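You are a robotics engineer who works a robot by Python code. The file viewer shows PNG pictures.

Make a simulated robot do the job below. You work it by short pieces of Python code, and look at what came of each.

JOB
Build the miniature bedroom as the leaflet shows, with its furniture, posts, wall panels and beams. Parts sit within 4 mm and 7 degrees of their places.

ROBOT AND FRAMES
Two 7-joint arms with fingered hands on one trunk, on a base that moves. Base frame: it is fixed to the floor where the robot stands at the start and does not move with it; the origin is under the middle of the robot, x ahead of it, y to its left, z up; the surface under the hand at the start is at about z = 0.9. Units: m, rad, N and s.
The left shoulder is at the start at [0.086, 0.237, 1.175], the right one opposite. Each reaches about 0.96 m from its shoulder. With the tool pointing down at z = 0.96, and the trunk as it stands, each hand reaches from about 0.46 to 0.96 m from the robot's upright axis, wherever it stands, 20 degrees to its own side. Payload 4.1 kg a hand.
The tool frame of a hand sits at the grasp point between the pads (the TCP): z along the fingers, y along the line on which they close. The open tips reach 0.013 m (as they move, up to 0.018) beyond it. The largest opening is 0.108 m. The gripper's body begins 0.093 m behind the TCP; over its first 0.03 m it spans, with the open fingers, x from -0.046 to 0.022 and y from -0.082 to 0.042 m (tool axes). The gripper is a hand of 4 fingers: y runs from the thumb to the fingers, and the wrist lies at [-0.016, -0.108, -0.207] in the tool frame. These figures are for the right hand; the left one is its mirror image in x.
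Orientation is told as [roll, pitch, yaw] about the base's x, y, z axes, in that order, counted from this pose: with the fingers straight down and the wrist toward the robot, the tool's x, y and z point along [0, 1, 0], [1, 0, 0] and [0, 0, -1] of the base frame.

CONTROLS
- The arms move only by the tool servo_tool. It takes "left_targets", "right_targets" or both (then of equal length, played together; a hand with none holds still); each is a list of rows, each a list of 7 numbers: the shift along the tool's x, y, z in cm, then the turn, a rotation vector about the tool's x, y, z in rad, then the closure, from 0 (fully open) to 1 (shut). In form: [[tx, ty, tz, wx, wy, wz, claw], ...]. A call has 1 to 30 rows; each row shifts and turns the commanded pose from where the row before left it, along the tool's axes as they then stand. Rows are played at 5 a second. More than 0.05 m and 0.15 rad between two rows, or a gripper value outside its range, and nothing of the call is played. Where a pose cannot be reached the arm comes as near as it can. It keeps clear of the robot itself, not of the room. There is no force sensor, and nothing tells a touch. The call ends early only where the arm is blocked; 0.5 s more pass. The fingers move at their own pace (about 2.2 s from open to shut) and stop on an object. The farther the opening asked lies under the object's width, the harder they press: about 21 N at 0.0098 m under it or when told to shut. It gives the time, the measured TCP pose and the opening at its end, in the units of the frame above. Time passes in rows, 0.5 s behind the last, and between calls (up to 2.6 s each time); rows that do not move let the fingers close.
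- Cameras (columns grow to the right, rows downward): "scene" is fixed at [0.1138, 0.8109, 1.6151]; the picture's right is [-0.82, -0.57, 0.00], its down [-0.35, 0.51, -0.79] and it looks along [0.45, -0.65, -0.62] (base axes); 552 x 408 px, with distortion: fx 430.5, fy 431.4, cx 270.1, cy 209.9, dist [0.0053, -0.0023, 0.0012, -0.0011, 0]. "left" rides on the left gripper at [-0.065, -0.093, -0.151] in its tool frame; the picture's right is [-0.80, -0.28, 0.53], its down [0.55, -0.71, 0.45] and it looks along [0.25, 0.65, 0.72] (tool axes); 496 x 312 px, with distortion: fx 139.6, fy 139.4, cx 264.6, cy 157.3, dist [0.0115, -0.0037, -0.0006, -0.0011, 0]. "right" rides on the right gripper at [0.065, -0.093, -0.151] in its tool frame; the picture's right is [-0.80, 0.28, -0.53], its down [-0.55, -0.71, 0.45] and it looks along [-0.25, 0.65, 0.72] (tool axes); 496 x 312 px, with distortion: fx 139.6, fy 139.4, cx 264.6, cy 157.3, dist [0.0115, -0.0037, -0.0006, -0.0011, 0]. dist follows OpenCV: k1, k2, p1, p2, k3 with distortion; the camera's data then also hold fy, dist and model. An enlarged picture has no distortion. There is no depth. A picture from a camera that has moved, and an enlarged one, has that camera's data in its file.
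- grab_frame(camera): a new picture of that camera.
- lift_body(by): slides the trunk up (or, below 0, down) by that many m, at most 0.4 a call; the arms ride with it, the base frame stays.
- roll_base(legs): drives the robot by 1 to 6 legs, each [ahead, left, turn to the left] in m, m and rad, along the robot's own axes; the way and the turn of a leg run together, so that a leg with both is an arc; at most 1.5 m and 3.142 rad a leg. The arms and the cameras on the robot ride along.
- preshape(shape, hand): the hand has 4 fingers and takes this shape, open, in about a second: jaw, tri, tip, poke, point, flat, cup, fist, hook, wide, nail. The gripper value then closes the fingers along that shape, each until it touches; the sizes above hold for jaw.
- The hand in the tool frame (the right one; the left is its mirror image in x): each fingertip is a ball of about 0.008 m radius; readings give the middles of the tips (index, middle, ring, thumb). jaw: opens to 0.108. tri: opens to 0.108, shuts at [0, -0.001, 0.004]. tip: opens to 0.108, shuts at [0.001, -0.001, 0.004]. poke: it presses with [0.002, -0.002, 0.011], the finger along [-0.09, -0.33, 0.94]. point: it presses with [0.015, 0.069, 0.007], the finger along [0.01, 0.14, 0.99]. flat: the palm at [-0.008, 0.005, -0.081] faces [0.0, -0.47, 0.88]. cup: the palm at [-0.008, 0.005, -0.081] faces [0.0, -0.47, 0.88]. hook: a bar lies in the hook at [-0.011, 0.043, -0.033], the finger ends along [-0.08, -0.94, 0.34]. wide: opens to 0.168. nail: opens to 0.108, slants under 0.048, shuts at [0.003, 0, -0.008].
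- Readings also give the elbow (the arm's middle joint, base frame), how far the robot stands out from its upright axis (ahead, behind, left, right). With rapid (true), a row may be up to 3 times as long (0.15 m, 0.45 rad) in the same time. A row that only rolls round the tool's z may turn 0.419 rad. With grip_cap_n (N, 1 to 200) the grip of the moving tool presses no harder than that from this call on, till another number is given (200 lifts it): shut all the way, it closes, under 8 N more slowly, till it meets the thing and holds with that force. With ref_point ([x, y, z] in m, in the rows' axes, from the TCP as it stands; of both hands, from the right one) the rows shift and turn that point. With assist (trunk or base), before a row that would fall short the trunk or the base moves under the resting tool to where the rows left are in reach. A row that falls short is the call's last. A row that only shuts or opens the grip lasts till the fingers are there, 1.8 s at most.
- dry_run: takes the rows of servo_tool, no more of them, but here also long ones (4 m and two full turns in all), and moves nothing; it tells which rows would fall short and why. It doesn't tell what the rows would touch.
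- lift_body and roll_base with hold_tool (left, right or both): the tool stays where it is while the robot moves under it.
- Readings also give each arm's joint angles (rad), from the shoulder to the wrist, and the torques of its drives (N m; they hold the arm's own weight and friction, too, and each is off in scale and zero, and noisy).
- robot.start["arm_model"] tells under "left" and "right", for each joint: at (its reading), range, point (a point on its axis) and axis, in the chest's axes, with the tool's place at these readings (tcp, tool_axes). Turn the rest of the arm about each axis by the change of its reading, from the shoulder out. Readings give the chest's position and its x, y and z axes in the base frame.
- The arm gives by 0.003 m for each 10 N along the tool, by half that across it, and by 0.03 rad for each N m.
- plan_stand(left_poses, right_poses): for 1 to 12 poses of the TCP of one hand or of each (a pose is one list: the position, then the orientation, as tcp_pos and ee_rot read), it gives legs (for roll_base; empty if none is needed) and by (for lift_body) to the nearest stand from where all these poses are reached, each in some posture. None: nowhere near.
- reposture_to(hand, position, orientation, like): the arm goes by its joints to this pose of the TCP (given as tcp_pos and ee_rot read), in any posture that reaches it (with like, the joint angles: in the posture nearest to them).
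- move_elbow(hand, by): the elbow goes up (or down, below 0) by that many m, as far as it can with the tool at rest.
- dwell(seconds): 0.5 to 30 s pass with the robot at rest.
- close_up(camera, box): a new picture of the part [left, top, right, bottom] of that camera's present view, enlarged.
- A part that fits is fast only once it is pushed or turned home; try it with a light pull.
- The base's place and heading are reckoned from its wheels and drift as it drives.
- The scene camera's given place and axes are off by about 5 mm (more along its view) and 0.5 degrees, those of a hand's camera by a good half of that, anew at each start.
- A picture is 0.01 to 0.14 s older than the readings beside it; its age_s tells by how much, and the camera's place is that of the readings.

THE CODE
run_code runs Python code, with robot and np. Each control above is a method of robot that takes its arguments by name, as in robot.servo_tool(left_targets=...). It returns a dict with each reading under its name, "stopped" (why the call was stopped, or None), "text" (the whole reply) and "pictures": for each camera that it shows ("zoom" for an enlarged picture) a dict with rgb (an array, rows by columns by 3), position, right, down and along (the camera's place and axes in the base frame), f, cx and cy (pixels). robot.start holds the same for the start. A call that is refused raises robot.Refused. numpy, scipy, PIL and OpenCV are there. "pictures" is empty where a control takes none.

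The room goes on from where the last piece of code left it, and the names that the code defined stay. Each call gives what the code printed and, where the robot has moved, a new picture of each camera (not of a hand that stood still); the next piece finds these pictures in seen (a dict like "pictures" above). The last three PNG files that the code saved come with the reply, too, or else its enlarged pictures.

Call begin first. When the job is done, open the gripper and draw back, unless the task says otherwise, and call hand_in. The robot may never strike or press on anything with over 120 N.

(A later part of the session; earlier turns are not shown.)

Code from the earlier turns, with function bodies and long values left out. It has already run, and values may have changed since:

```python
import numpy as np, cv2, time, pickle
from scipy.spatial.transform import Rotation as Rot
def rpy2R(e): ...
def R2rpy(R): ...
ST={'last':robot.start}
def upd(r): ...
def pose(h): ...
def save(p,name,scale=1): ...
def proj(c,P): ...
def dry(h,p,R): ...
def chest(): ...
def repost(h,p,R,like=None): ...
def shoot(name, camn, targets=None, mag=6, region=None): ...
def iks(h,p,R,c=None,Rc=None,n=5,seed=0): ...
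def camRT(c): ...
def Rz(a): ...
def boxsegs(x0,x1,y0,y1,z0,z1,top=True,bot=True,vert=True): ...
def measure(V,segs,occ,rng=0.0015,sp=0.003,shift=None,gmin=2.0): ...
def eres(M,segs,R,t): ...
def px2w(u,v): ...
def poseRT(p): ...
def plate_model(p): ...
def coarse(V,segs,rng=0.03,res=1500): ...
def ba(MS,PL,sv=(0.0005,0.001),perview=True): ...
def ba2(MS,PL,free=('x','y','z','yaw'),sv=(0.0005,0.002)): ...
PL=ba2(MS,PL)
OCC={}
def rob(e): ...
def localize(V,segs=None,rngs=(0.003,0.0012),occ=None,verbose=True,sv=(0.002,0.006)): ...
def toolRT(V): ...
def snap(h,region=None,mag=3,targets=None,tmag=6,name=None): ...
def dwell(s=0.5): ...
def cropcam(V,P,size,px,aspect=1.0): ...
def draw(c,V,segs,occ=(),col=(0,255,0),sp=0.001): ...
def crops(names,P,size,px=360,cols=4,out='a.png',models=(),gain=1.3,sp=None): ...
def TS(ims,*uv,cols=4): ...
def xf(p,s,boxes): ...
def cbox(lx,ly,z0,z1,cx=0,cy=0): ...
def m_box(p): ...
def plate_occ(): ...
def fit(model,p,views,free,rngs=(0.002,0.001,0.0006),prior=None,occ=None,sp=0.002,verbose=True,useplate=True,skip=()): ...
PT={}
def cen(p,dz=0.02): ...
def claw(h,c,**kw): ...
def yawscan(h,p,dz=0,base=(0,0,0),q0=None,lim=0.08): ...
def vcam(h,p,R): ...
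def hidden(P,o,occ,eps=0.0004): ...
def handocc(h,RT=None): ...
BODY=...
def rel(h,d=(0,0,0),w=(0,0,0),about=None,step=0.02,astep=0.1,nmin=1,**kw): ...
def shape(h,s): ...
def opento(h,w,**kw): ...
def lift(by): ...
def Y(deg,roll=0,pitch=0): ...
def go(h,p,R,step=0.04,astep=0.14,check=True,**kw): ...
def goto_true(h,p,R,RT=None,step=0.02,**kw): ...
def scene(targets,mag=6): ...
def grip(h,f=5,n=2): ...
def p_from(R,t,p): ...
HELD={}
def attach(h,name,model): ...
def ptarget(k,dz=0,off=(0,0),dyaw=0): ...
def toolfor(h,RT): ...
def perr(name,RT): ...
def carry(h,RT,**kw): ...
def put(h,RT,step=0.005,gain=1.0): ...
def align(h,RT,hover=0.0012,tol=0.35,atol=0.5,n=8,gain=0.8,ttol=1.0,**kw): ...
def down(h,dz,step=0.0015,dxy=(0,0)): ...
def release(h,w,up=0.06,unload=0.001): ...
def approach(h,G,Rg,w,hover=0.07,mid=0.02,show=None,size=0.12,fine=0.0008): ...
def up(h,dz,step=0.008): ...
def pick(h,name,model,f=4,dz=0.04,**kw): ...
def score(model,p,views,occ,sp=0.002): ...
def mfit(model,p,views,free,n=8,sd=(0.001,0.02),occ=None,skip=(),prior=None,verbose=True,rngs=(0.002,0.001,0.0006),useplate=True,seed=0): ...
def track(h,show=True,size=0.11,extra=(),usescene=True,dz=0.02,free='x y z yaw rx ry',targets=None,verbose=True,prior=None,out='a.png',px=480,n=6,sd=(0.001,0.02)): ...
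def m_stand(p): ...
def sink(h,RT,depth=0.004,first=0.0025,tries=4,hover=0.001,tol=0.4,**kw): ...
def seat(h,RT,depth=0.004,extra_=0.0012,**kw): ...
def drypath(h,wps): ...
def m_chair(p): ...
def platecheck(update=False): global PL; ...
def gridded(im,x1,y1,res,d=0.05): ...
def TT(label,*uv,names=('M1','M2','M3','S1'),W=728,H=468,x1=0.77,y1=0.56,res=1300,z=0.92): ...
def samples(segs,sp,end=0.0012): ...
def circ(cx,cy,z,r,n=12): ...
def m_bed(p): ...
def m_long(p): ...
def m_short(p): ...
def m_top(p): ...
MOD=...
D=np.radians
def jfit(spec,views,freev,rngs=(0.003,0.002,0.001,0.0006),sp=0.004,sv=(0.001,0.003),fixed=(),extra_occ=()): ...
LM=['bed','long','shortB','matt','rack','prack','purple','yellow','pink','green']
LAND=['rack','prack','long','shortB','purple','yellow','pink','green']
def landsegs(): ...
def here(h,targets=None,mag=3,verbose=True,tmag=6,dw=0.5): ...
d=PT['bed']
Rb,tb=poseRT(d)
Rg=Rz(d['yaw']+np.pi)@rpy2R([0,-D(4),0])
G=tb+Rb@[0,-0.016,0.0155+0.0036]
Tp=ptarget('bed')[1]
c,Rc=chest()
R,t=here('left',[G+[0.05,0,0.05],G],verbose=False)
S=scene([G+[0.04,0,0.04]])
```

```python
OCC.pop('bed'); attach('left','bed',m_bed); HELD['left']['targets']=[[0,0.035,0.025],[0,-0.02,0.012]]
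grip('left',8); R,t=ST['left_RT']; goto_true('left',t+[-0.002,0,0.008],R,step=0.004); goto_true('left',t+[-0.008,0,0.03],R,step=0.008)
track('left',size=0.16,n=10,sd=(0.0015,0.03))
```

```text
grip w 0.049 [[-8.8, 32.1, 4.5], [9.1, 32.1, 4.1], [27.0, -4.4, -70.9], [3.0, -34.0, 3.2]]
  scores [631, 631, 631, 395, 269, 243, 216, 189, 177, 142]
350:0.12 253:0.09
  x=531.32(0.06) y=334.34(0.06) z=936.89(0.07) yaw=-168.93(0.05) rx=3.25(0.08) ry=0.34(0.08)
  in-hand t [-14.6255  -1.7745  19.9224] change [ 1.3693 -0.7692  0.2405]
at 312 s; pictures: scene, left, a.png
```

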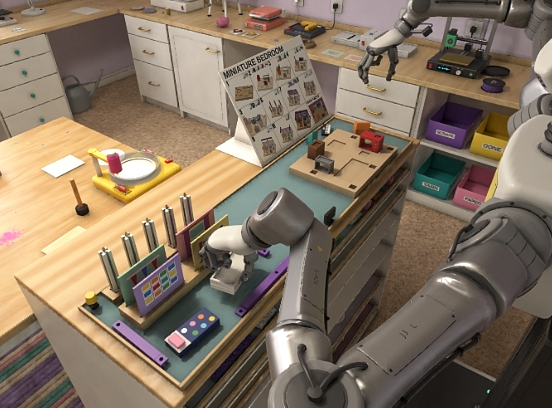

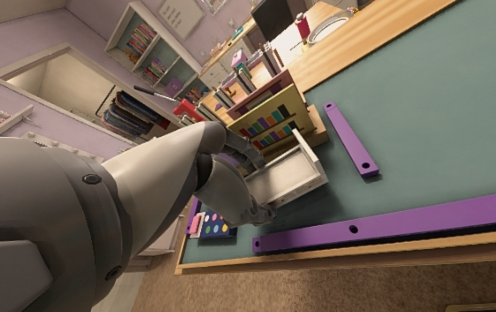

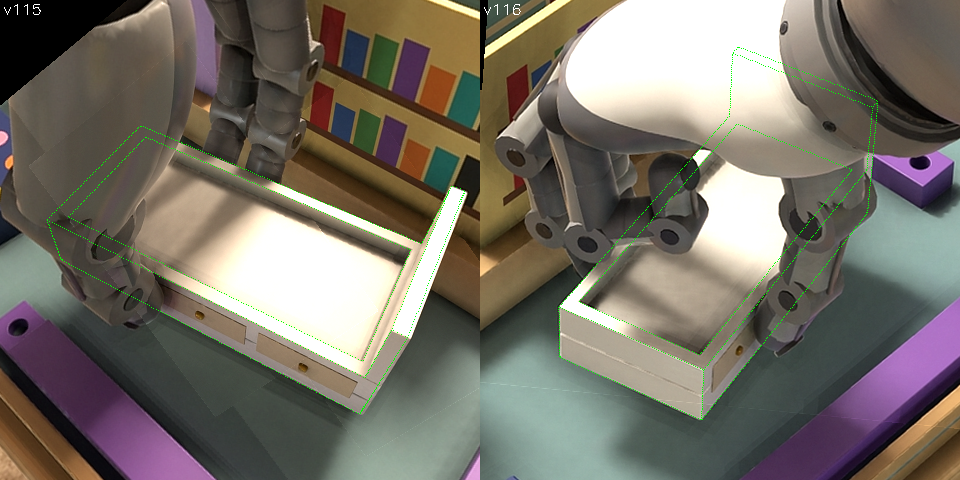

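```python
R,t=ST['left_RT']; goto_true('left',t+[-0.005,0,0.10],R,step=0.015)
go('left',[0.55,0.08,1.05],Y(-85),step=0.025,astep=0.12)
T_=ptarget('bed')
p,R=toolfor('left',ptarget('bed',0.08))
go('left',(p+[0.55,0.08,1.05])/2,Y(-135),step=0.025,astep=0.12)
carry('left',ptarget('bed',0.07),step=0.025,astep=0.12)
track('left',size=0.16,n=10,sd=(0.0015,0.03),extra=('right',),px=420); perr('bed',T_)
```

```text
left at [0.5521 0.0803 1.0502] err mm [2.1 0.3 0.2] rot err [-0.0083 -0.0088 -0.0004] w 0.0494 t 317.6
   q [1.189, 0.937, -0.679, 2.082, 1.752, -1.342, -0.119]
left at [ 0.5248 -0.0575  1.0382] err mm [ 1.0721 -1.0868 -2.065 ] rot err [0.0085 0.0043 0.0052] w 0.0502 t 319.8
   q [1.375, 0.487, -0.754, 1.691, 2.002, -1.644, -0.798]
left at [ 0.4945 -0.1929  1.0206] err mm [-2.9558 -0.0735  0.07  ] rot err [-0.0026  0.0008  0.0001] w 0.0502 t 322.5
   q [1.747, 0.01, -1.047, 0.965, 2.236, -1.951, -1.642]
  scores [712, 683, 573, 454, 338, 319, 274, 259, 245, 221]
398:0.09 116:0.47 290:0.11
  x=497.71(0.04) y=-175.73(0.05) z=999.79(0.04) yaw=-2.53(0.04) rx=-3.22(0.06) ry=0.73(0.07)
  in-hand t [-14.1699  -1.9886  21.1332] change [ 0.4557 -0.2142  1.2108]
  ERR mm [-0.91  1.4  68.42] deg [-3.25  0.6  -0.48]
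at 323 s; pictures: scene, left, a.png
```

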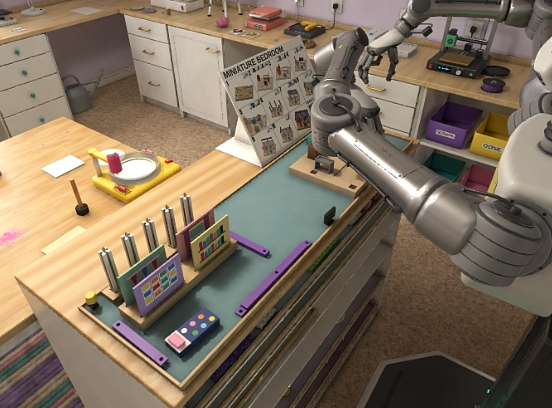

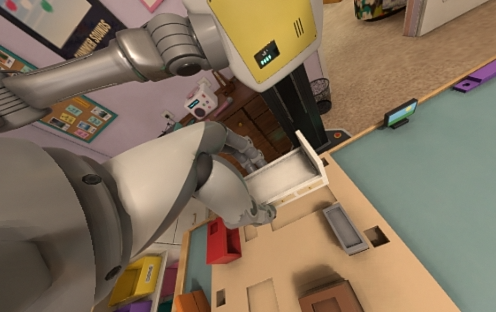

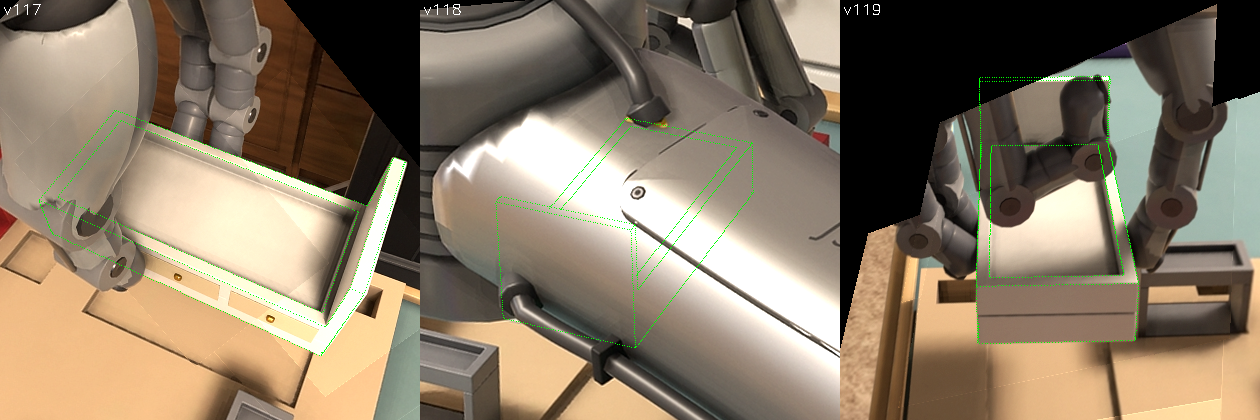

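```python
KW=dict(usescene=False,extra=('right',))
p,R=toolfor('left',ptarget('bed',0.0)); print(dry('left',p,R).split('\n')[0])
put('left',ptarget('bed',0.025),step=0.012); track('left',show=False,verbose=False,**KW); perr('bed',T_); print(ST['last']['left_joint angles'])
put('left',ptarget('bed',0.005),step=0.01); track('left',size=0.16,**KW); perr('bed',T_); print(ST['last']['left_joint angles'])
```

```text
every row is in reach
  ERR mm [-1.43 -0.4  24.69] deg [-0.26 -0.06 -0.12]
[1.773, -0.03, -1.225, 0.911, 2.297, -1.881, -1.712]
  scores [617, 617, 616, 616, 609, 382]
392:0.10 230:0.12
  x=499.80(0.05) y=-176.78(0.06) z=935.88(0.06) yaw=-1.95(0.05) rx=-2.38(0.08) ry=-0.23(0.08)
  in-hand t [-13.2653  -1.6745  22.2848] change [0.7627 0.1573 0.9197]
  ERR mm [1.22 0.42 4.51] deg [-2.37 -0.31  0.1 ]
[1.789, -0.037, -1.321, 0.888, 2.353, -1.838, -1.773]
at 327 s; pictures: scene, left, a.png
```

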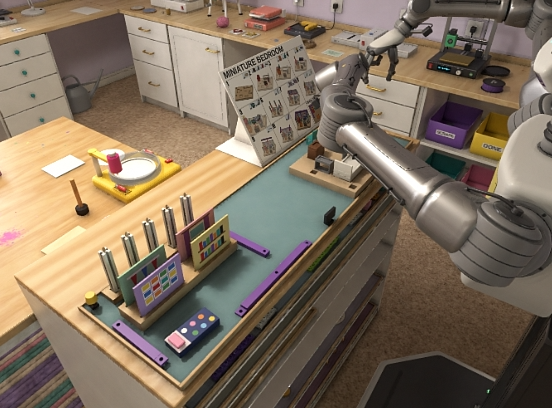

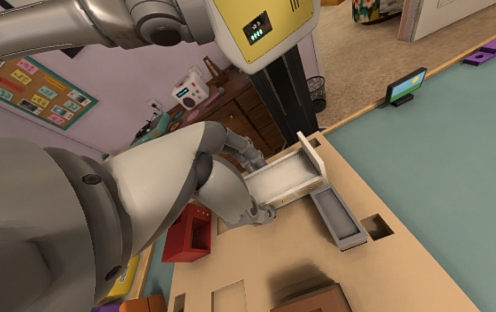

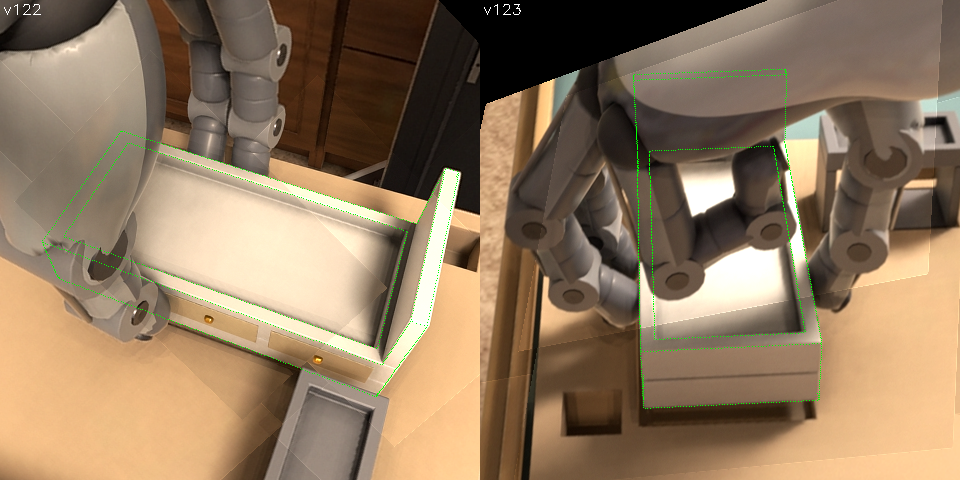

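```python
def tilt(RT,rx=0,ry=0): return RT[0]@Rot.from_rotvec([D(rx),D(ry),0]).as_matrix(),RT[1]
def corners(name,RT,lx,ly,z=0,c=(0,0)):
    R,t=poseRT(PT[name]); C=np.array([[c[0]+a*lx/2,c[1]+b*ly/2,z] for b in(1,-1) for a in(1,-1)])
    E=((C@R.T+t-RT[1])@RT[0]-C)*1000; print('  corners(++,-+,+-,--)',E.round(1).tolist()); return E
for i in range(6):
    put('left',tilt(ptarget('bed',0.0032,off=(0,-0.0012)),-2.0),gain=0.8); track('left',show=False,verbose=False,**KW); E=corners('bed',T_,.054,.116)
    if np.abs(E[:2,0]).max()<0.5 and E[:2,1].max()<0.2: break
if np.abs(E[:2,0]).max()<0.5 and E[:2,1].max()<0.2:
    down('left',E[:2,2].mean()/1000+0.0018); track('left',size=0.16,**KW); E=corners('bed',T_,.054,.116)
```

```text
corners(++,-+,+-,--) [[0.4, -1.2, 2.9], [0.4, -1.1, 3.0], [0.1, -1.2, 5.2], [0.1, -1.1, 5.3]]
  scores [565, 564, 564, 564, 512, 327]
351:0.09 211:0.11
  x=498.75(0.06) y=-178.52(0.06) z=930.59(0.07) yaw=-2.19(0.06) rx=-1.31(0.09) ry=0.18(0.09)
  in-hand t [-13.5364  -1.8813  21.9431] change [ 0.0548 -0.019   0.124 ]
  corners(++,-+,+-,--) [[0.4, -1.4, -2.2], [0.4, -1.3, -2.0], [0.1, -1.4, 0.5], [0.1, -1.3, 0.6]]
at 330 s; pictures: scene, left, a.png
```

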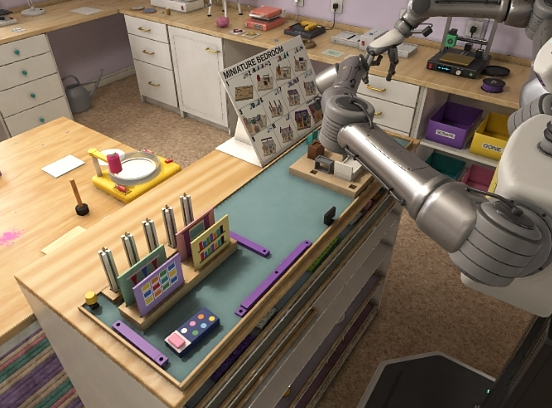

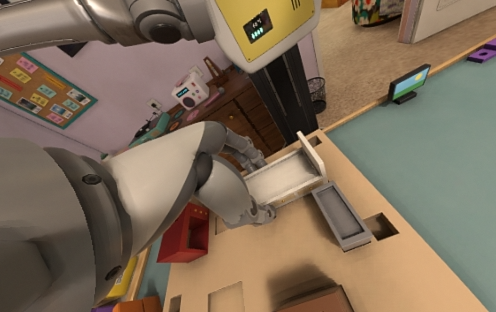

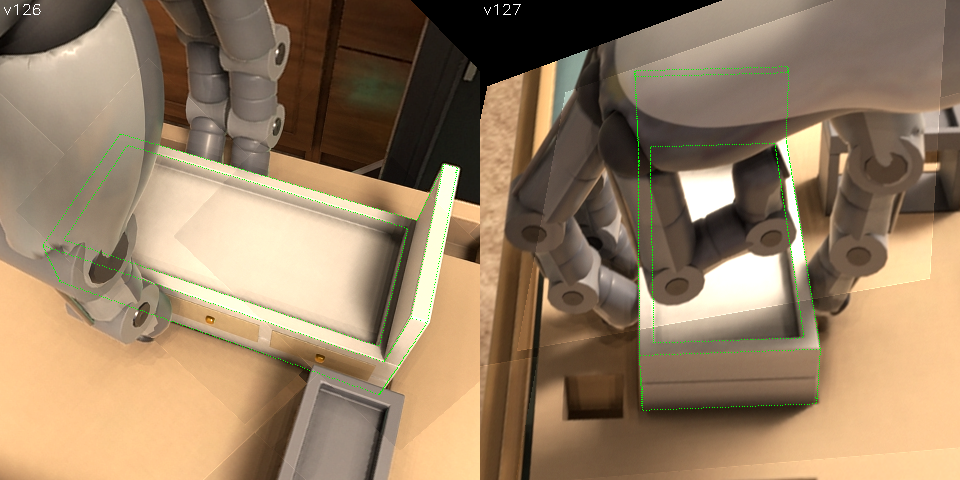

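```python
down('left',0.0,dxy=(-0.0002,0.0018)); track('left',show=False,verbose=False,**KW); E=corners('bed',T_,.054,.116)
if E[2:,1].min()>-0.5:
    put('left',ptarget('bed',-0.0035),step=0.0015); track('left',size=0.16,**KW); E=corners('bed',T_,.054,.116)
else: save(seen['scene'],'a.png',0.1)
```

```text
corners(++,-+,+-,--) [[0.6, 0.2, -2.7], [0.6, 0.2, -2.5], [0.6, 0.2, 0.2], [0.6, 0.2, 0.4]]
  scores [540, 540, 540, 539, 379, 280]
349:0.08 176:0.12
  x=499.24(0.06) y=-177.02(0.06) z=928.11(0.07) yaw=-2.03(0.05) rx=0.23(0.09) ry=-0.27(0.09)
  in-hand t [-13.3183  -1.7227  21.8225] change [ 0.0807  0.0143 -0.1252]
  corners(++,-+,+-,--) [[0.6, 0.2, -2.9], [0.6, 0.2, -3.1], [0.7, 0.2, -3.4], [0.7, 0.2, -3.6]]
at 333 s; pictures: scene, left, a.png
```

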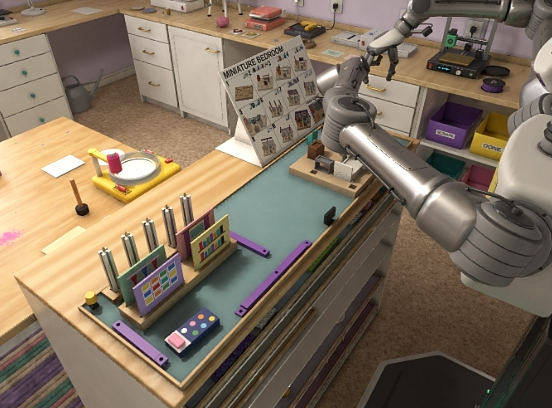

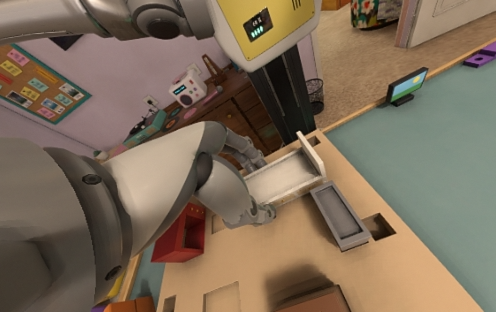

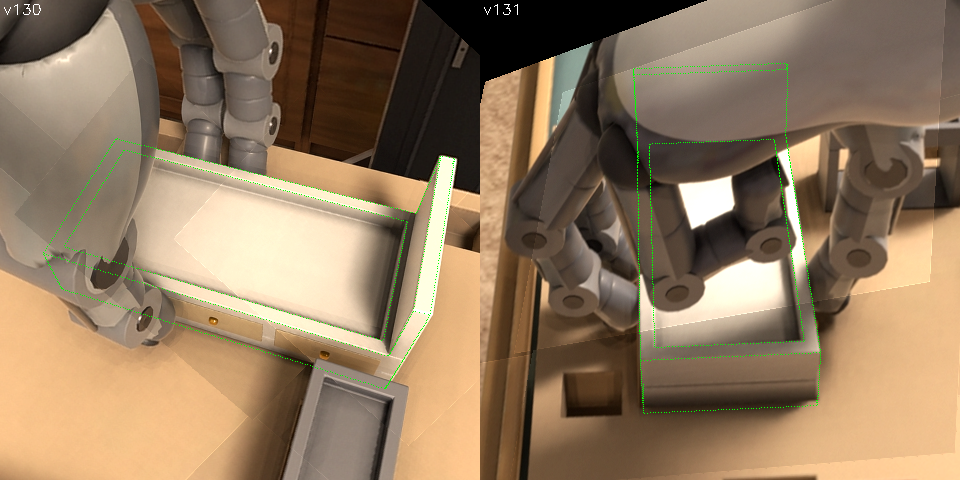

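```python
release('left',0.066,0.07,unload=0)
go('left',[0.53,-0.06,1.08],Y(-130)); go('left',[0.56,0.1,1.12],Y(-70)); go('left',[0.60,0.45,1.15],Y(-10))
S=platecheck(); shoot(S['name'],'scene',targets=[cen(PT['bed'])]); here('right',[cen(PT['bed']),[0.59,-0.425,0.93]])
PT['bed'].update(rx=0,ry=0); PT['bed']=mfit(m_bed,PT['bed'],[S,ST['right_V']],'x y z yaw rx ry'.split(),n=3,skip=('bed',),occ=ST['right_V']['occ'],verbose=False); perr('bed',ptarget('bed')); OCC['bed']=m_bed(PT['bed'])[1][0]
def m_arm(p):
    a,b,hs,h,ha=p['lx']/2,p['ly']/2,p['hs'],p['h'],p['ha']
    s=boxsegs(-a,a,-b,b,0,hs)
    return xf(p,s,[(-a,a,-b,b,0,hs),(-a,-a+0.009,-b,b,hs,h),(-a,a,-b,-b+0.007,hs,ha),(-a,a,b-0.007,b,hs,ha)])
MOD['arm']=m_arm
PT['arm']=mfit(m_arm,dict(x=0.581,y=-0.429,z=0.908,yaw=D(-57),lx=.044,ly=.046,hs=.023,h=.055,ha=.035),['L3','L5','L7','L8','R2','R3','R4','S1'],'x y yaw lx ly hs'.split(),n=5,skip=('desk','stand','dresser','bed'))
crops(['L3','L7','R3',ST['right_V']],cen(PT['arm']),0.09,360,4,models=[m_arm(PT['arm'])]);
```

```text
left at [ 0.5306 -0.0609  1.0782] err mm [ 0.6 -0.9 -1.8] rot err [ 0.0033  0.0024 -0.0041] w 0.0661 t 338.2
   q [1.81, 0.686, -1.29, 1.621, 2.435, -1.264, -1.014]
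left at [0.5611 0.1023 1.1188] err mm [ 1.1  2.3 -1.2] rot err [-0.0036  0.004   0.0037] w 0.0661 t 340.4
   q [2.056, 1.237, -1.658, 2.066, 2.161, -0.78, -0.108]
left at [0.5996 0.4483 1.1507] err mm [-0.4 -1.7  0.7] rot err [ 0.0028 -0.0015 -0.0045] w 0.0661 t 343.4
   q [2.197, 1.726, -1.953, 1.943, 1.74, -1.007, 0.435]
plate shift mm 0.03 0.06 deg 0.018
loc n 501 med 0.160 inl 0.58 dv [ 0.1474 -0.5934 -0.4596  0.9633 -0.4777  0.8666]
true [ 0.5794 -0.5018  1.0787] rpy deg [ 0.2678  0.0133 40.1845] read-true [-0.5558  0.3257 -0.016 ]
  ERR mm [ 0.51  0.45 -4.29] deg [0.01 0.11 0.  ]
  scores [757, 757, 757, 754, 728]
167:0.14 169:0.09 169:0.12 127:0.06 162:0.21 74:0.08 55:0.23 110:0.09
  x=581.21(0.03) y=-428.19(0.04) yaw=-55.37(0.08) lx=43.57(0.06) ly=45.65(0.06) hs=23.43(0.07)
at 344 s; pictures: scene, left, a.png
```

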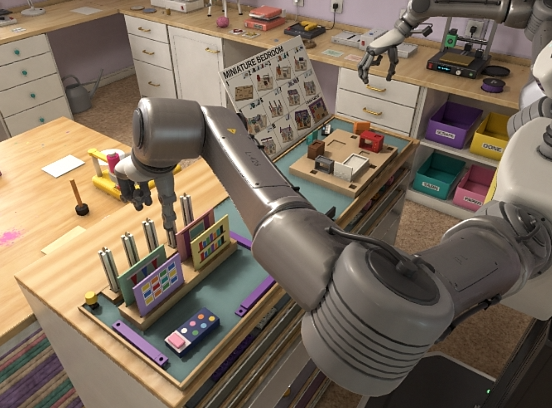

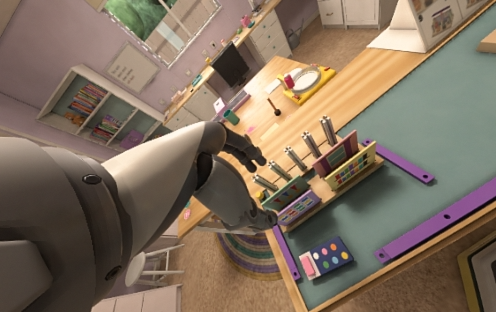

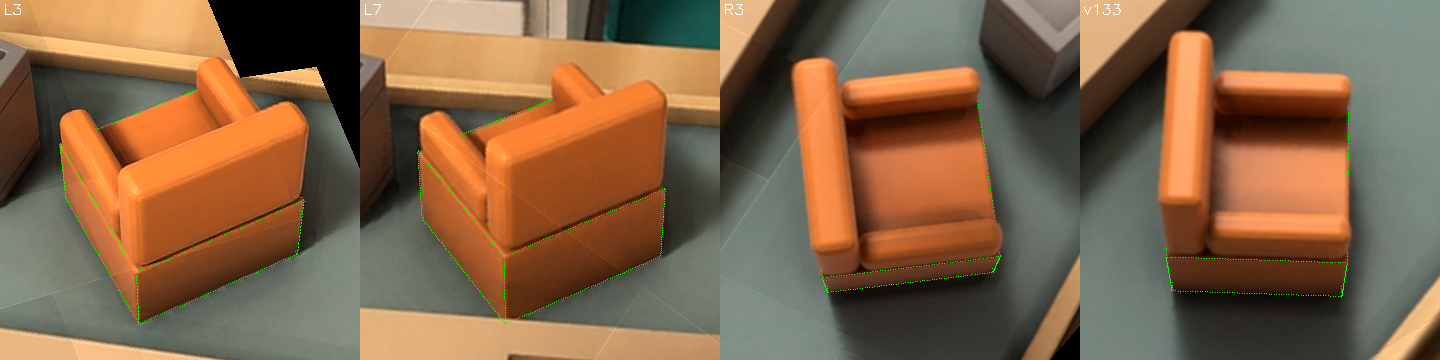

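```python
def m_arm(p):
    a,b,hs,h,ha=p['lx']/2,p['ly']/2,p['hs'],p['h'],p['ha']
    s=boxsegs(-a,a,-b,b,0,hs)
    return xf(p,s,[(-a,a,-b,b,0,hs),(-a,-a+0.009,-b,b,hs,h),(-a,a,-b,-b+0.007,hs,ha),(-a,a,b-0.007,b,hs,ha)])
PT['arm'].update(lx=.0438,ly=.0458); OCC['arm']=m_arm(PT['arm'])[1][0]
d=PT['arm']; Rb,tb=poseRT(d); Rg=Y(np.degrees(d['yaw'])+90); G=tb+Rb@[-0.001,0.0005,0.028+0.0036]
opento('right',0.058)
approach('right',G,Rg,0.058,hover=0.08,fine=0.0012)
pick('right','arm',m_arm,6,0.05,n=10,sd=(0.0015,0.03))
```

```text
right at [ 0.5814 -0.4276  1.02  ] err mm [ 0.3484 -0.5153  0.4   ] rot err [-0.002   0.0047  0.0086] w 0.0584 t 346.7
   q [2.087, 1.714, -2.14, 1.998, 1.963, -0.689, -0.143]
mid err [ 0.0252  0.7243 19.9916]
err [ 0.9157  0.2435 -0.9721] [ 0.1404 -0.2254 -0.0223]
grip w 0.0412 [[8.6, 26.6, 4.4], [-8.8, 27.4, 4.0], [-27.1, -5.7, -71.0], [-3.2, -29.7, 2.8]]
  scores [223, 223, 223, 223, 219, 216, 215, 214, 168, 64]
106:0.08 114:0.13
  x=581.48(0.09) y=-427.16(0.07) z=958.73(0.12) yaw=-55.18(0.17) rx=-0.12(0.25) ry=-0.73(0.27)
  in-hand t [-0.5127 -0.9043 30.3754] change [ 0.1612  0.6291 -0.2459]
at 356 s; pictures: scene, right, a.png
```

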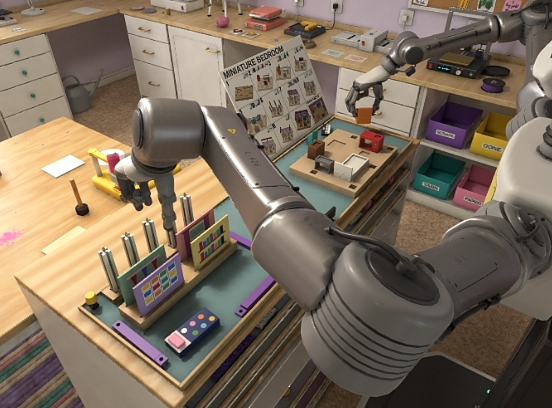

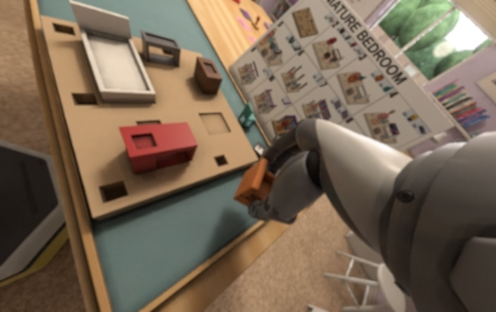

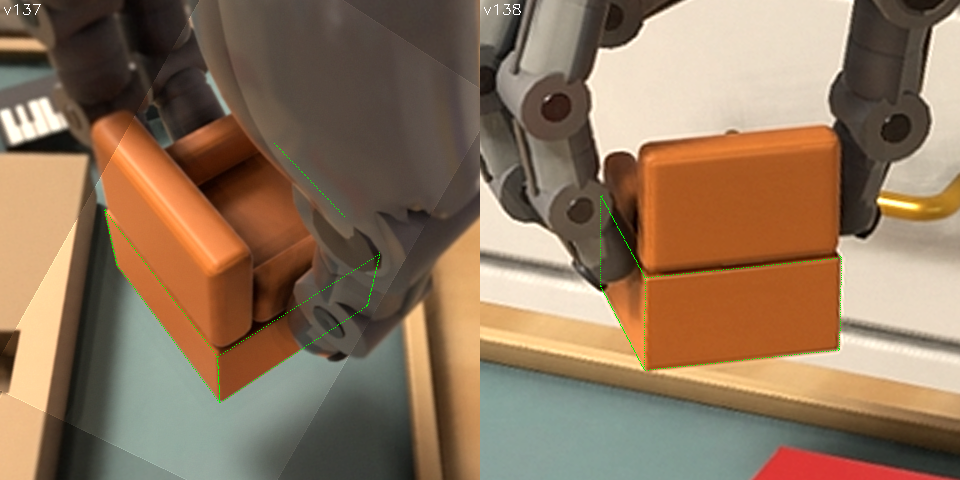

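```python
T_=ptarget('arm'); up('right',0.025)
carry('right',ptarget('arm',0.045),step=0.025,astep=0.12)
track('right',show=False,verbose=False); perr('arm',T_)
put('right',ptarget('arm',0.004),step=0.01); track('right'); perr('arm',T_)
```

```text
right at [ 0.6003 -0.2824  1.0073] err mm [-0.3021 -0.5398  0.5591] rot err [-0.0067 -0.0004  0.0023] w 0.0405 t 359.4
   q [1.805, 1.344, -1.742, 1.737, 2.487, -1.03, -1.073]
  ERR mm [ 2.42  1.02 45.56] deg [-0.31 -0.3   0.03]
  scores [189, 169, 163, 125, 121, 96]
106:0.05 117:0.11
  x=599.76(0.09) y=-283.33(0.15) z=934.18(0.13) yaw=-2.02(0.19) rx=-0.55(0.32) ry=0.87(0.22)
  in-hand t [-0.223  -1.0298 30.1397] change [ 0.3926 -0.1302 -0.2315]
  ERR mm [-1.   -0.46  2.81] deg [-0.59  0.85  0.04]
at 362 s; pictures: scene, right, a.png
```

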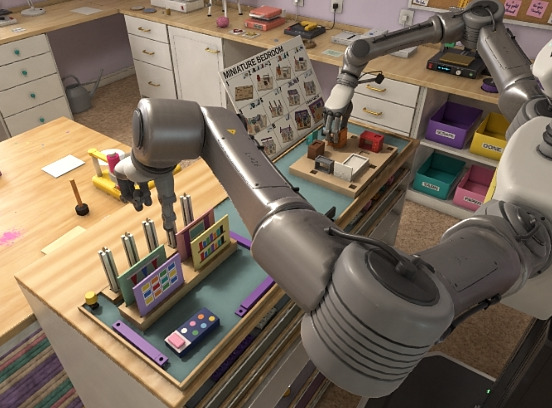

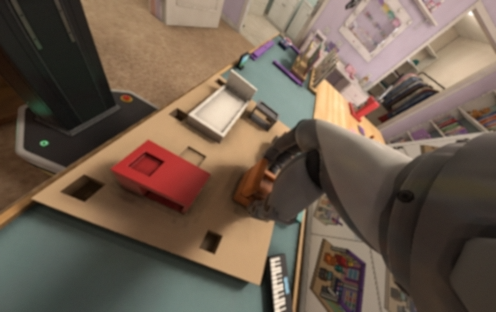

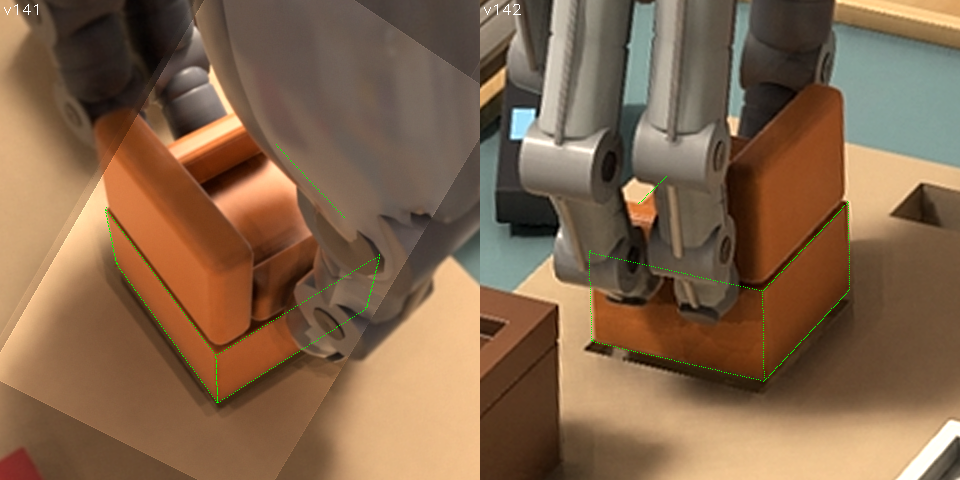

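```python
LOG=[]
def put(h,RT,step=0.005,gain=1.0,rdead=0.0):
    H=HELD[h]; R0_,t0=ST[h+'_RT']; Rp,tp=R0_@H['R'],t0+R0_@H['t']
    w=Rot.from_matrix(RT[0]@Rp.T).as_rotvec(); w=np.where(np.abs(w)<rdead,0,w)*gain
    R=Rot.from_rotvec(w).as_matrix()@R0_; p=tp+(RT[1]-tp)*gain-R@H['t']
    LOG.append((h,t0.copy(),p.copy(),w.copy(),R0_.copy())); goto_true(h,p,R,step=step)
def align(h,RT,hover=0.0012,tol=0.35,atol=0.6,n=8,gain=0.7,ttol=1.3,**kw):
    name=HELD[h]['name']; tg=(RT[0],RT[1]+[0,0,hover])
    for i in range(n+1):
        R,t=poseRT(PT[name]); e=RT[0].T@(t-RT[1])*1000; w=np.degrees(Rot.from_matrix(RT[0].T@R).as_rotvec())
        if np.abs(e[:2]).max()<tol and abs(w[2])<atol and np.abs(w[:2]).max()<ttol and e[2]-hover*1000<1.2: print('aligned',i); return True
        if e[2]<-1.0: return True
        if i==n: break
        put(h,tg,gain=gain if np.linalg.norm(e-[0,0,hover*1000])<3 else 1,rdead=D(0.4)); track(h,show=False,verbose=False,**kw); perr(name,RT)
    return False
if sink('right',T_,tol=0.5): seat('right',T_)
else: track('right')
```

```text
ERR mm [-0.68  0.01  1.93] deg [-0.31  0.53  0.08]
  ERR mm [0.13 0.32 0.16] deg [-0.18  0.5   0.03]
aligned 2
  ERR mm [0.13 0.32 0.16] deg [-0.18  0.5   0.03]
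  ERR mm [-0.11  0.06  0.19] deg [-1.22  2.11 -0.24]
on the rim
  ERR mm [-0.    0.37  0.31] deg [-0.38  0.76 -0.1 ]
aligned 1
  ERR mm [-0.    0.37  0.31] deg [-0.38  0.76 -0.1 ]
  ERR mm [ 0.09 -0.93 -0.77] deg [-1.17  0.81 -0.2 ]
on the rim
  ERR mm [-0.18 -0.25 -0.14] deg [-0.8   0.15 -0.3 ]
aligned 1
  ERR mm [-0.18 -0.25 -0.14] deg [-0.8   0.15 -0.3 ]
  ERR mm [-0.16 -1.02 -1.41] deg [-0.5   0.22 -0.28]
entered
  ERR mm [-0.16 -1.02 -1.41] deg [-0.5   0.22 -0.28]
  scores [86, 85, 85, 85, 84, 22]
53:0.05 60:0.25
  x=599.98(0.25) y=-283.08(0.32) z=927.99(0.44) yaw=-2.17(0.27) rx=-1.31(0.52) ry=1.76(0.71)
  in-hand t [ 0.9723 -2.1355 28.3647] change [ 0.5277 -0.4025 -0.7963]
  ERR mm [-0.79 -0.21 -3.38] deg [-1.37  1.71 -0.12]
at 371 s; pictures: scene, right, a.png
```

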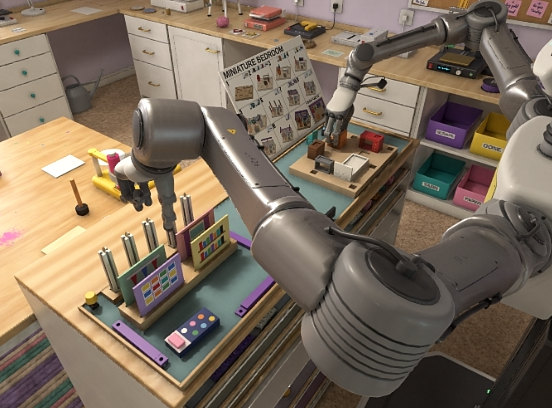

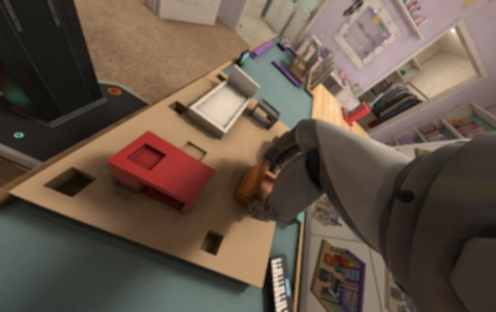

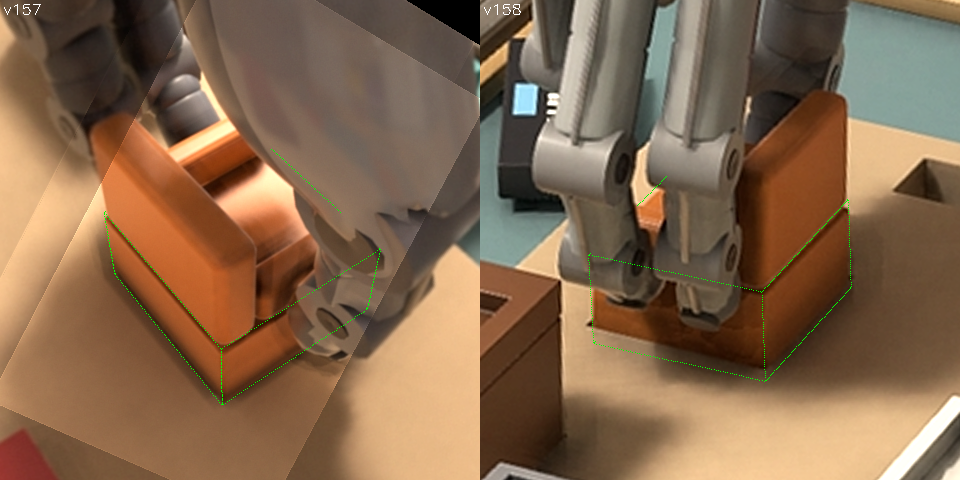

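```python
release('right',0.058,0.09)
r=upd(robot.lift_body(by=0.17,hold_tool='right')); print(r['stopped'],r['chest position'],r['left_tcp_pos'],r['right_tcp_pos'])
R_,t_=ptarget('arm',-0.0043); PT['arm']=p_from(R_,t_,PT['arm']); OCC['arm']=m_arm(PT['arm'])[1][0]
d=PT['chair']; Rb,tb=poseRT(d); Rg=Y(np.degrees(d['yaw'])); G=tb+Rb@[0.001,0.0012,0.026+0.0036]
Tp=ptarget('chair')[1]
print(drypath('right',[(G+[0,0,0.08],Rg),(G,Rg),(G+[0,0,0.1],Rg),(Tp+[0,0,0.1],Y(-6)),(Tp+[0,0,0.02],Y(-6))]))
opento('right',0.04)
approach('right',G,Rg,0.04,hover=0.08,fine=0.001,show=[m_chair(d),m_arm(PT['arm'])])
```

```text
None [0.005, 0.0002, 1.3059] [0.5994, 0.4484, 1.3199] [0.5976, -0.283, 1.0437]
every row is in reach
right at [ 0.6884 -0.2754  1.0169] err mm [ 2.9771  0.1858 -0.7838] rot err [ 0.005   0.0091 -0.0011] w 0.0406 t 380.5
   q [1.518, 1.08, -1.744, 1.422, 2.466, -0.808, -1.152]
mid err [-1.4505  0.506  19.7591]
err [ 0.1655 -0.4601  1.0356] [ 0.0492 -0.1764  0.0567]
err [ 0.2864 -0.0067  0.082 ] [-0.251   0.3022  0.0503]
at 386 s; pictures: scene, right, left, a.png
```

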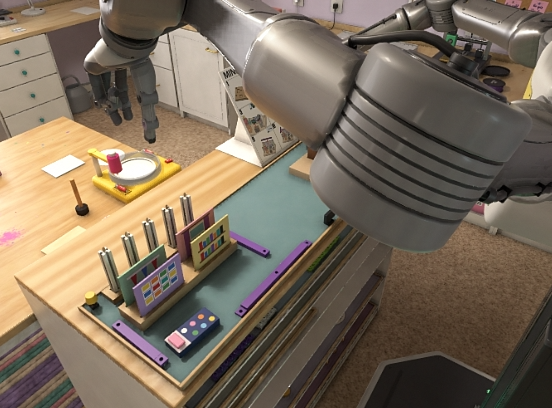

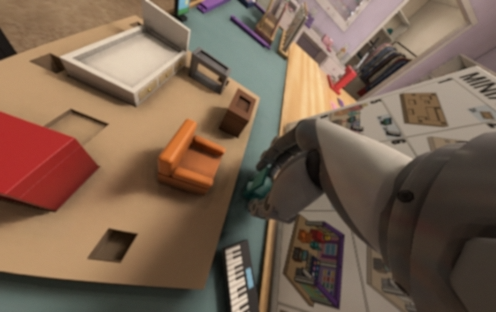

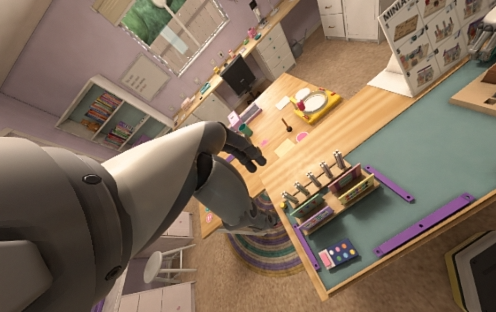

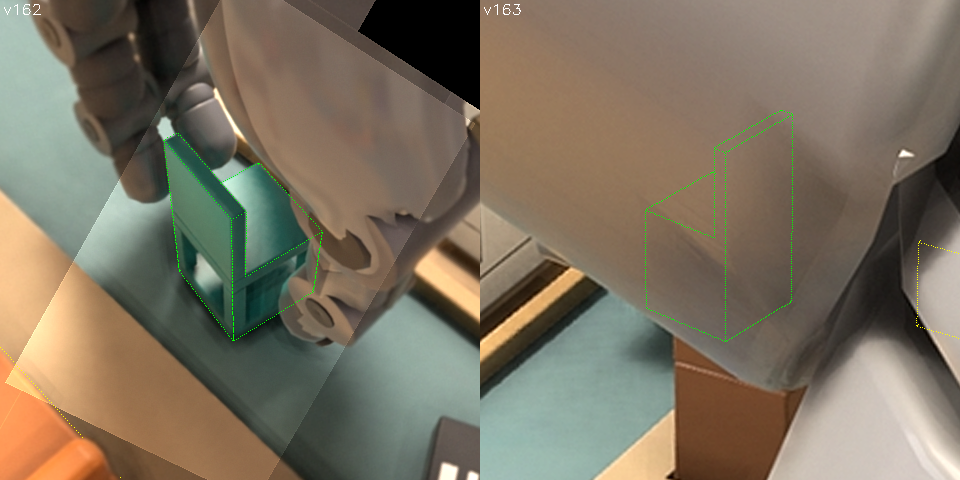

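```python
o=iks('left',[0.48,0.68,1.2],Y(25),n=6); print([(a[0],a[1].round(2),a[2].round(2)) for a in o[:4]])
best=min([a for a in o if a[0]>0.3 and a[1][4]>0],key=lambda a:a[2][2])
repost('left',[0.48,0.68,1.2],Y(25),best[1])
go('left',[0.30,0.78,1.10],Y(45))
R,t=here('right',verbose=False); print((t-G)*1000)
if np.abs(t-G).max()>0.001: goto_true('right',G,Rg); R,t=here('right',verbose=False); print((t-G)*1000)
pick('right','chair',m_chair,4,0.085,n=10,sd=(0.0015,0.03),dz_=None) if False else pick('right','chair',m_chair,4,0.085,n=10,sd=(0.0015,0.03),size=0.09)
```

```text
[(0.62, array([-0.32,  1.5 ,  0.57,  1.89,  1.23, -1.31,  0.64]), array([0.05, 0.62, 1.3 ])), (0.47, array([ 1.47,  2.1 , -1.64,  1.96,  1.4 , -0.84,  0.75]), array([0.04, 0.6 , 1.44])), (0.46, array([ 1.06,  2.11, -1.3 ,  1.96,  1.45, -0.76,  0.76]), array([0.04, 0.59, 1.46])), (0.42, array([ 0.69,  2.14, -1.  ,  1.95,  1.51, -0.66,  0.77]), array([0.05, 0.58, 1.49]))]
repost None [0.4805 0.6806 1.1995] [-0.297, 1.466, 0.571, 1.909, 1.197, -1.344, 0.637] [0.0514, 0.6215, 1.287] 391.2
left at [0.2983 0.7782 1.0982] err mm [-1.7 -1.8 -1.8] rot err [ 0.0007 -0.0021 -0.0044] w 0.0661 t 392.8
   q [-0.625, 1.051, 0.866, 1.969, 0.934, -1.363, 0.588]
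[-0.4112  0.6818  0.729 ]
grip w 0.0219 [[8.9, 17.8, 3.7], [-9.4, 17.3, 4.2], [-26.9, -8.3, -67.0], [-1.1, -20.8, 2.5]]
  scores [215, 215, 214, 214, 214, 214, 214, 143, 61, 48]
122:0.06 130:0.15
  x=688.05(0.09) y=-277.31(0.13) z=993.19(0.11) yaw=76.59(0.22) rx=-1.52(0.23) ry=-0.48(0.13)
  in-hand t [-1.6802 -1.7472 29.8413] change [ 0.1777 -0.3497 -0.49  ]
at 401 s; pictures: scene, right, left, a.png
```

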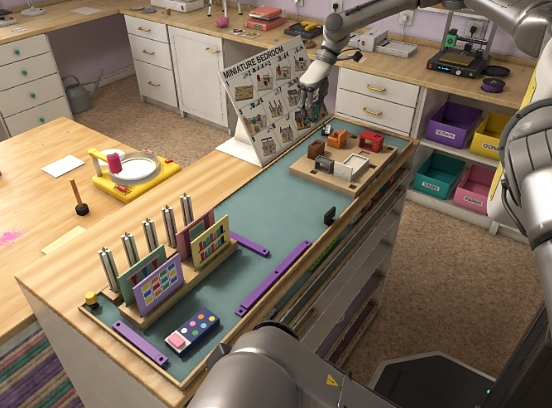

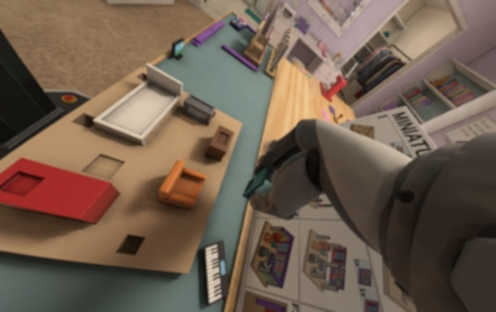

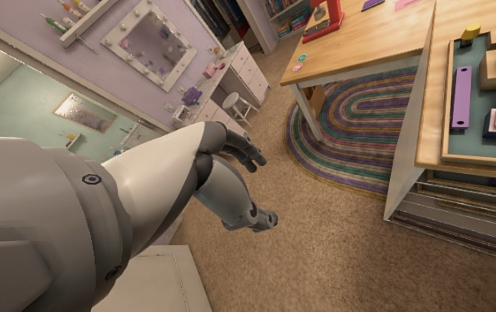

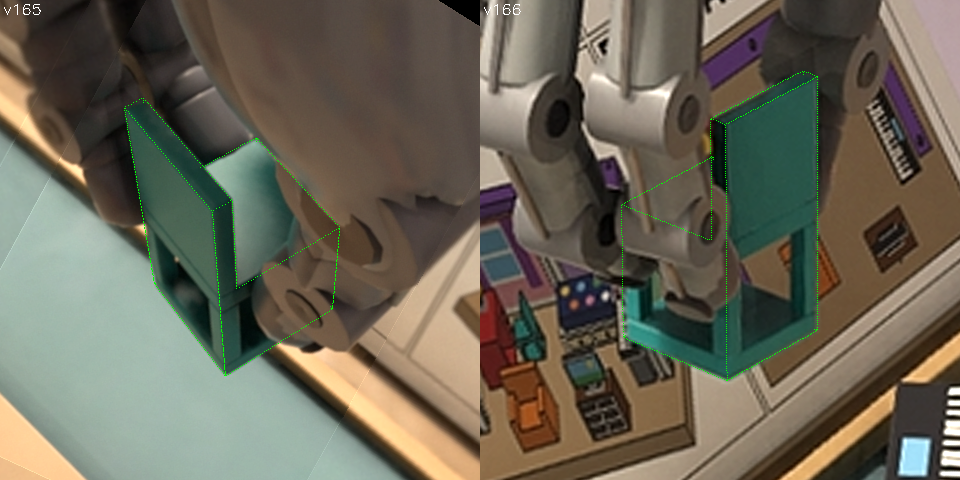

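```python
T_=ptarget('chair'); up('right',0.015)
carry('right',ptarget('chair',0.075),step=0.025,astep=0.12)
track('right',show=False,verbose=False); perr('chair',T_)
put('right',ptarget('chair',0.025),step=0.012); track('right',show=False,verbose=False); perr('chair',T_)
put('right',ptarget('chair',0.004),step=0.007); track('right',size=0.13); perr('chair',T_); print(ST['last']['right_joint angles'])
```

```text
right at [ 0.5066 -0.2778  1.0375] err mm [0.5396 0.4955 1.2393] rot err [ 0.0042 -0.0029 -0.0028] w 0.0217 t 406.2
   q [0.304, 0.967, -0.478, 2.492, 0.513, -1.611, 1.054]
  ERR mm [ 0.58  1.37 74.88] deg [ 0.95 -0.59 -0.22]
  ERR mm [-1.16 -0.2  25.32] deg [-0.04  0.1  -0.01]
  scores [237, 234, 234, 229, 133, 95]
123:0.10 136:0.10
  x=505.28(0.14) y=-279.20(0.11) z=935.65(0.12) yaw=-2.15(0.22) rx=0.32(0.14) ry=0.38(0.19)
  in-hand t [-1.427  -1.8552 30.4159] change [ 0.1024 -0.111   0.0436]
  ERR mm [0.4  0.24 4.28] deg [ 0.3   0.39 -0.1 ]
[0.208, 0.911, -0.572, 2.384, 0.347, -1.477, 1.005]
at 410 s; pictures: scene, right, a.png
```

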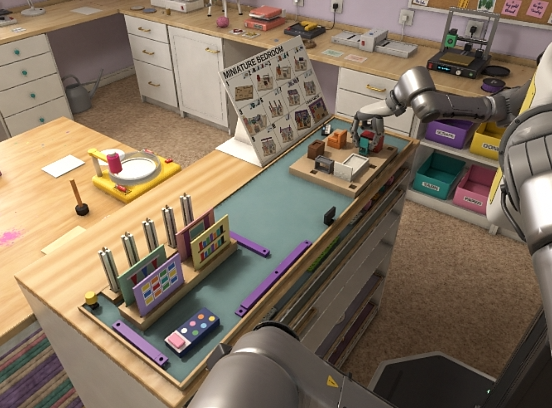

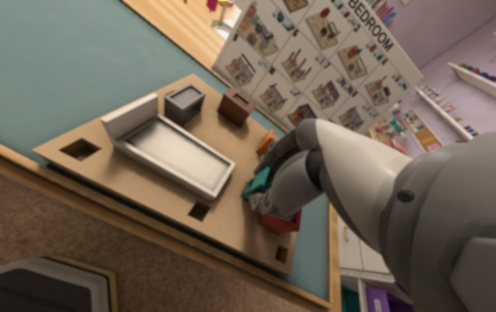

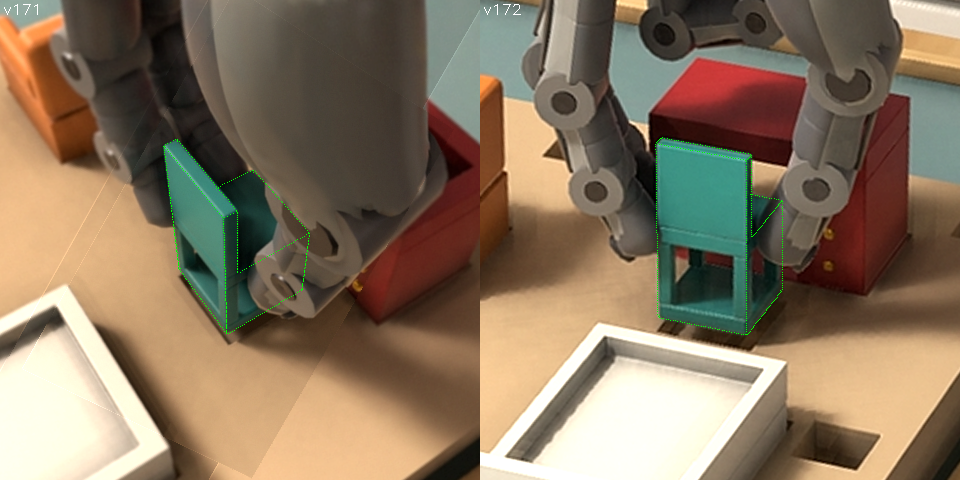

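```python
if sink('right',T_,tol=0.45): seat('right',T_,extra_=0.0002,size=0.13)
else: track('right')
```

```text
ERR mm [-0.56  0.72  0.75] deg [0.9  0.73 0.12]
  ERR mm [ 0.05 -1.14  0.57] deg [-0.49  0.02 -0.1 ]
  ERR mm [ 0.28 -0.1   1.07] deg [ 0.13  0.02 -0.05]
aligned 3
  ERR mm [ 0.28 -0.1   1.07] deg [ 0.13  0.02 -0.05]
  ERR mm [ 0.22 -0.14 -2.57] deg [ 0.03 -0.   -0.07]
entered
  ERR mm [ 0.22 -0.14 -2.57] deg [ 0.03 -0.   -0.07]
  scores [180, 179, 179, 178, 174, 64]
97:0.08 98:0.17
  x=504.56(0.23) y=-279.36(0.21) z=927.71(0.17) yaw=-2.09(0.24) rx=0.00(0.26) ry=0.01(0.30)
  in-hand t [-1.4244 -1.9116 30.2893] change [-0.0047 -0.0073 -0.0309]
  ERR mm [-0.31  0.06 -3.65] deg [ 0.    0.01 -0.04]
at 416 s; pictures: scene, right, a.png
```

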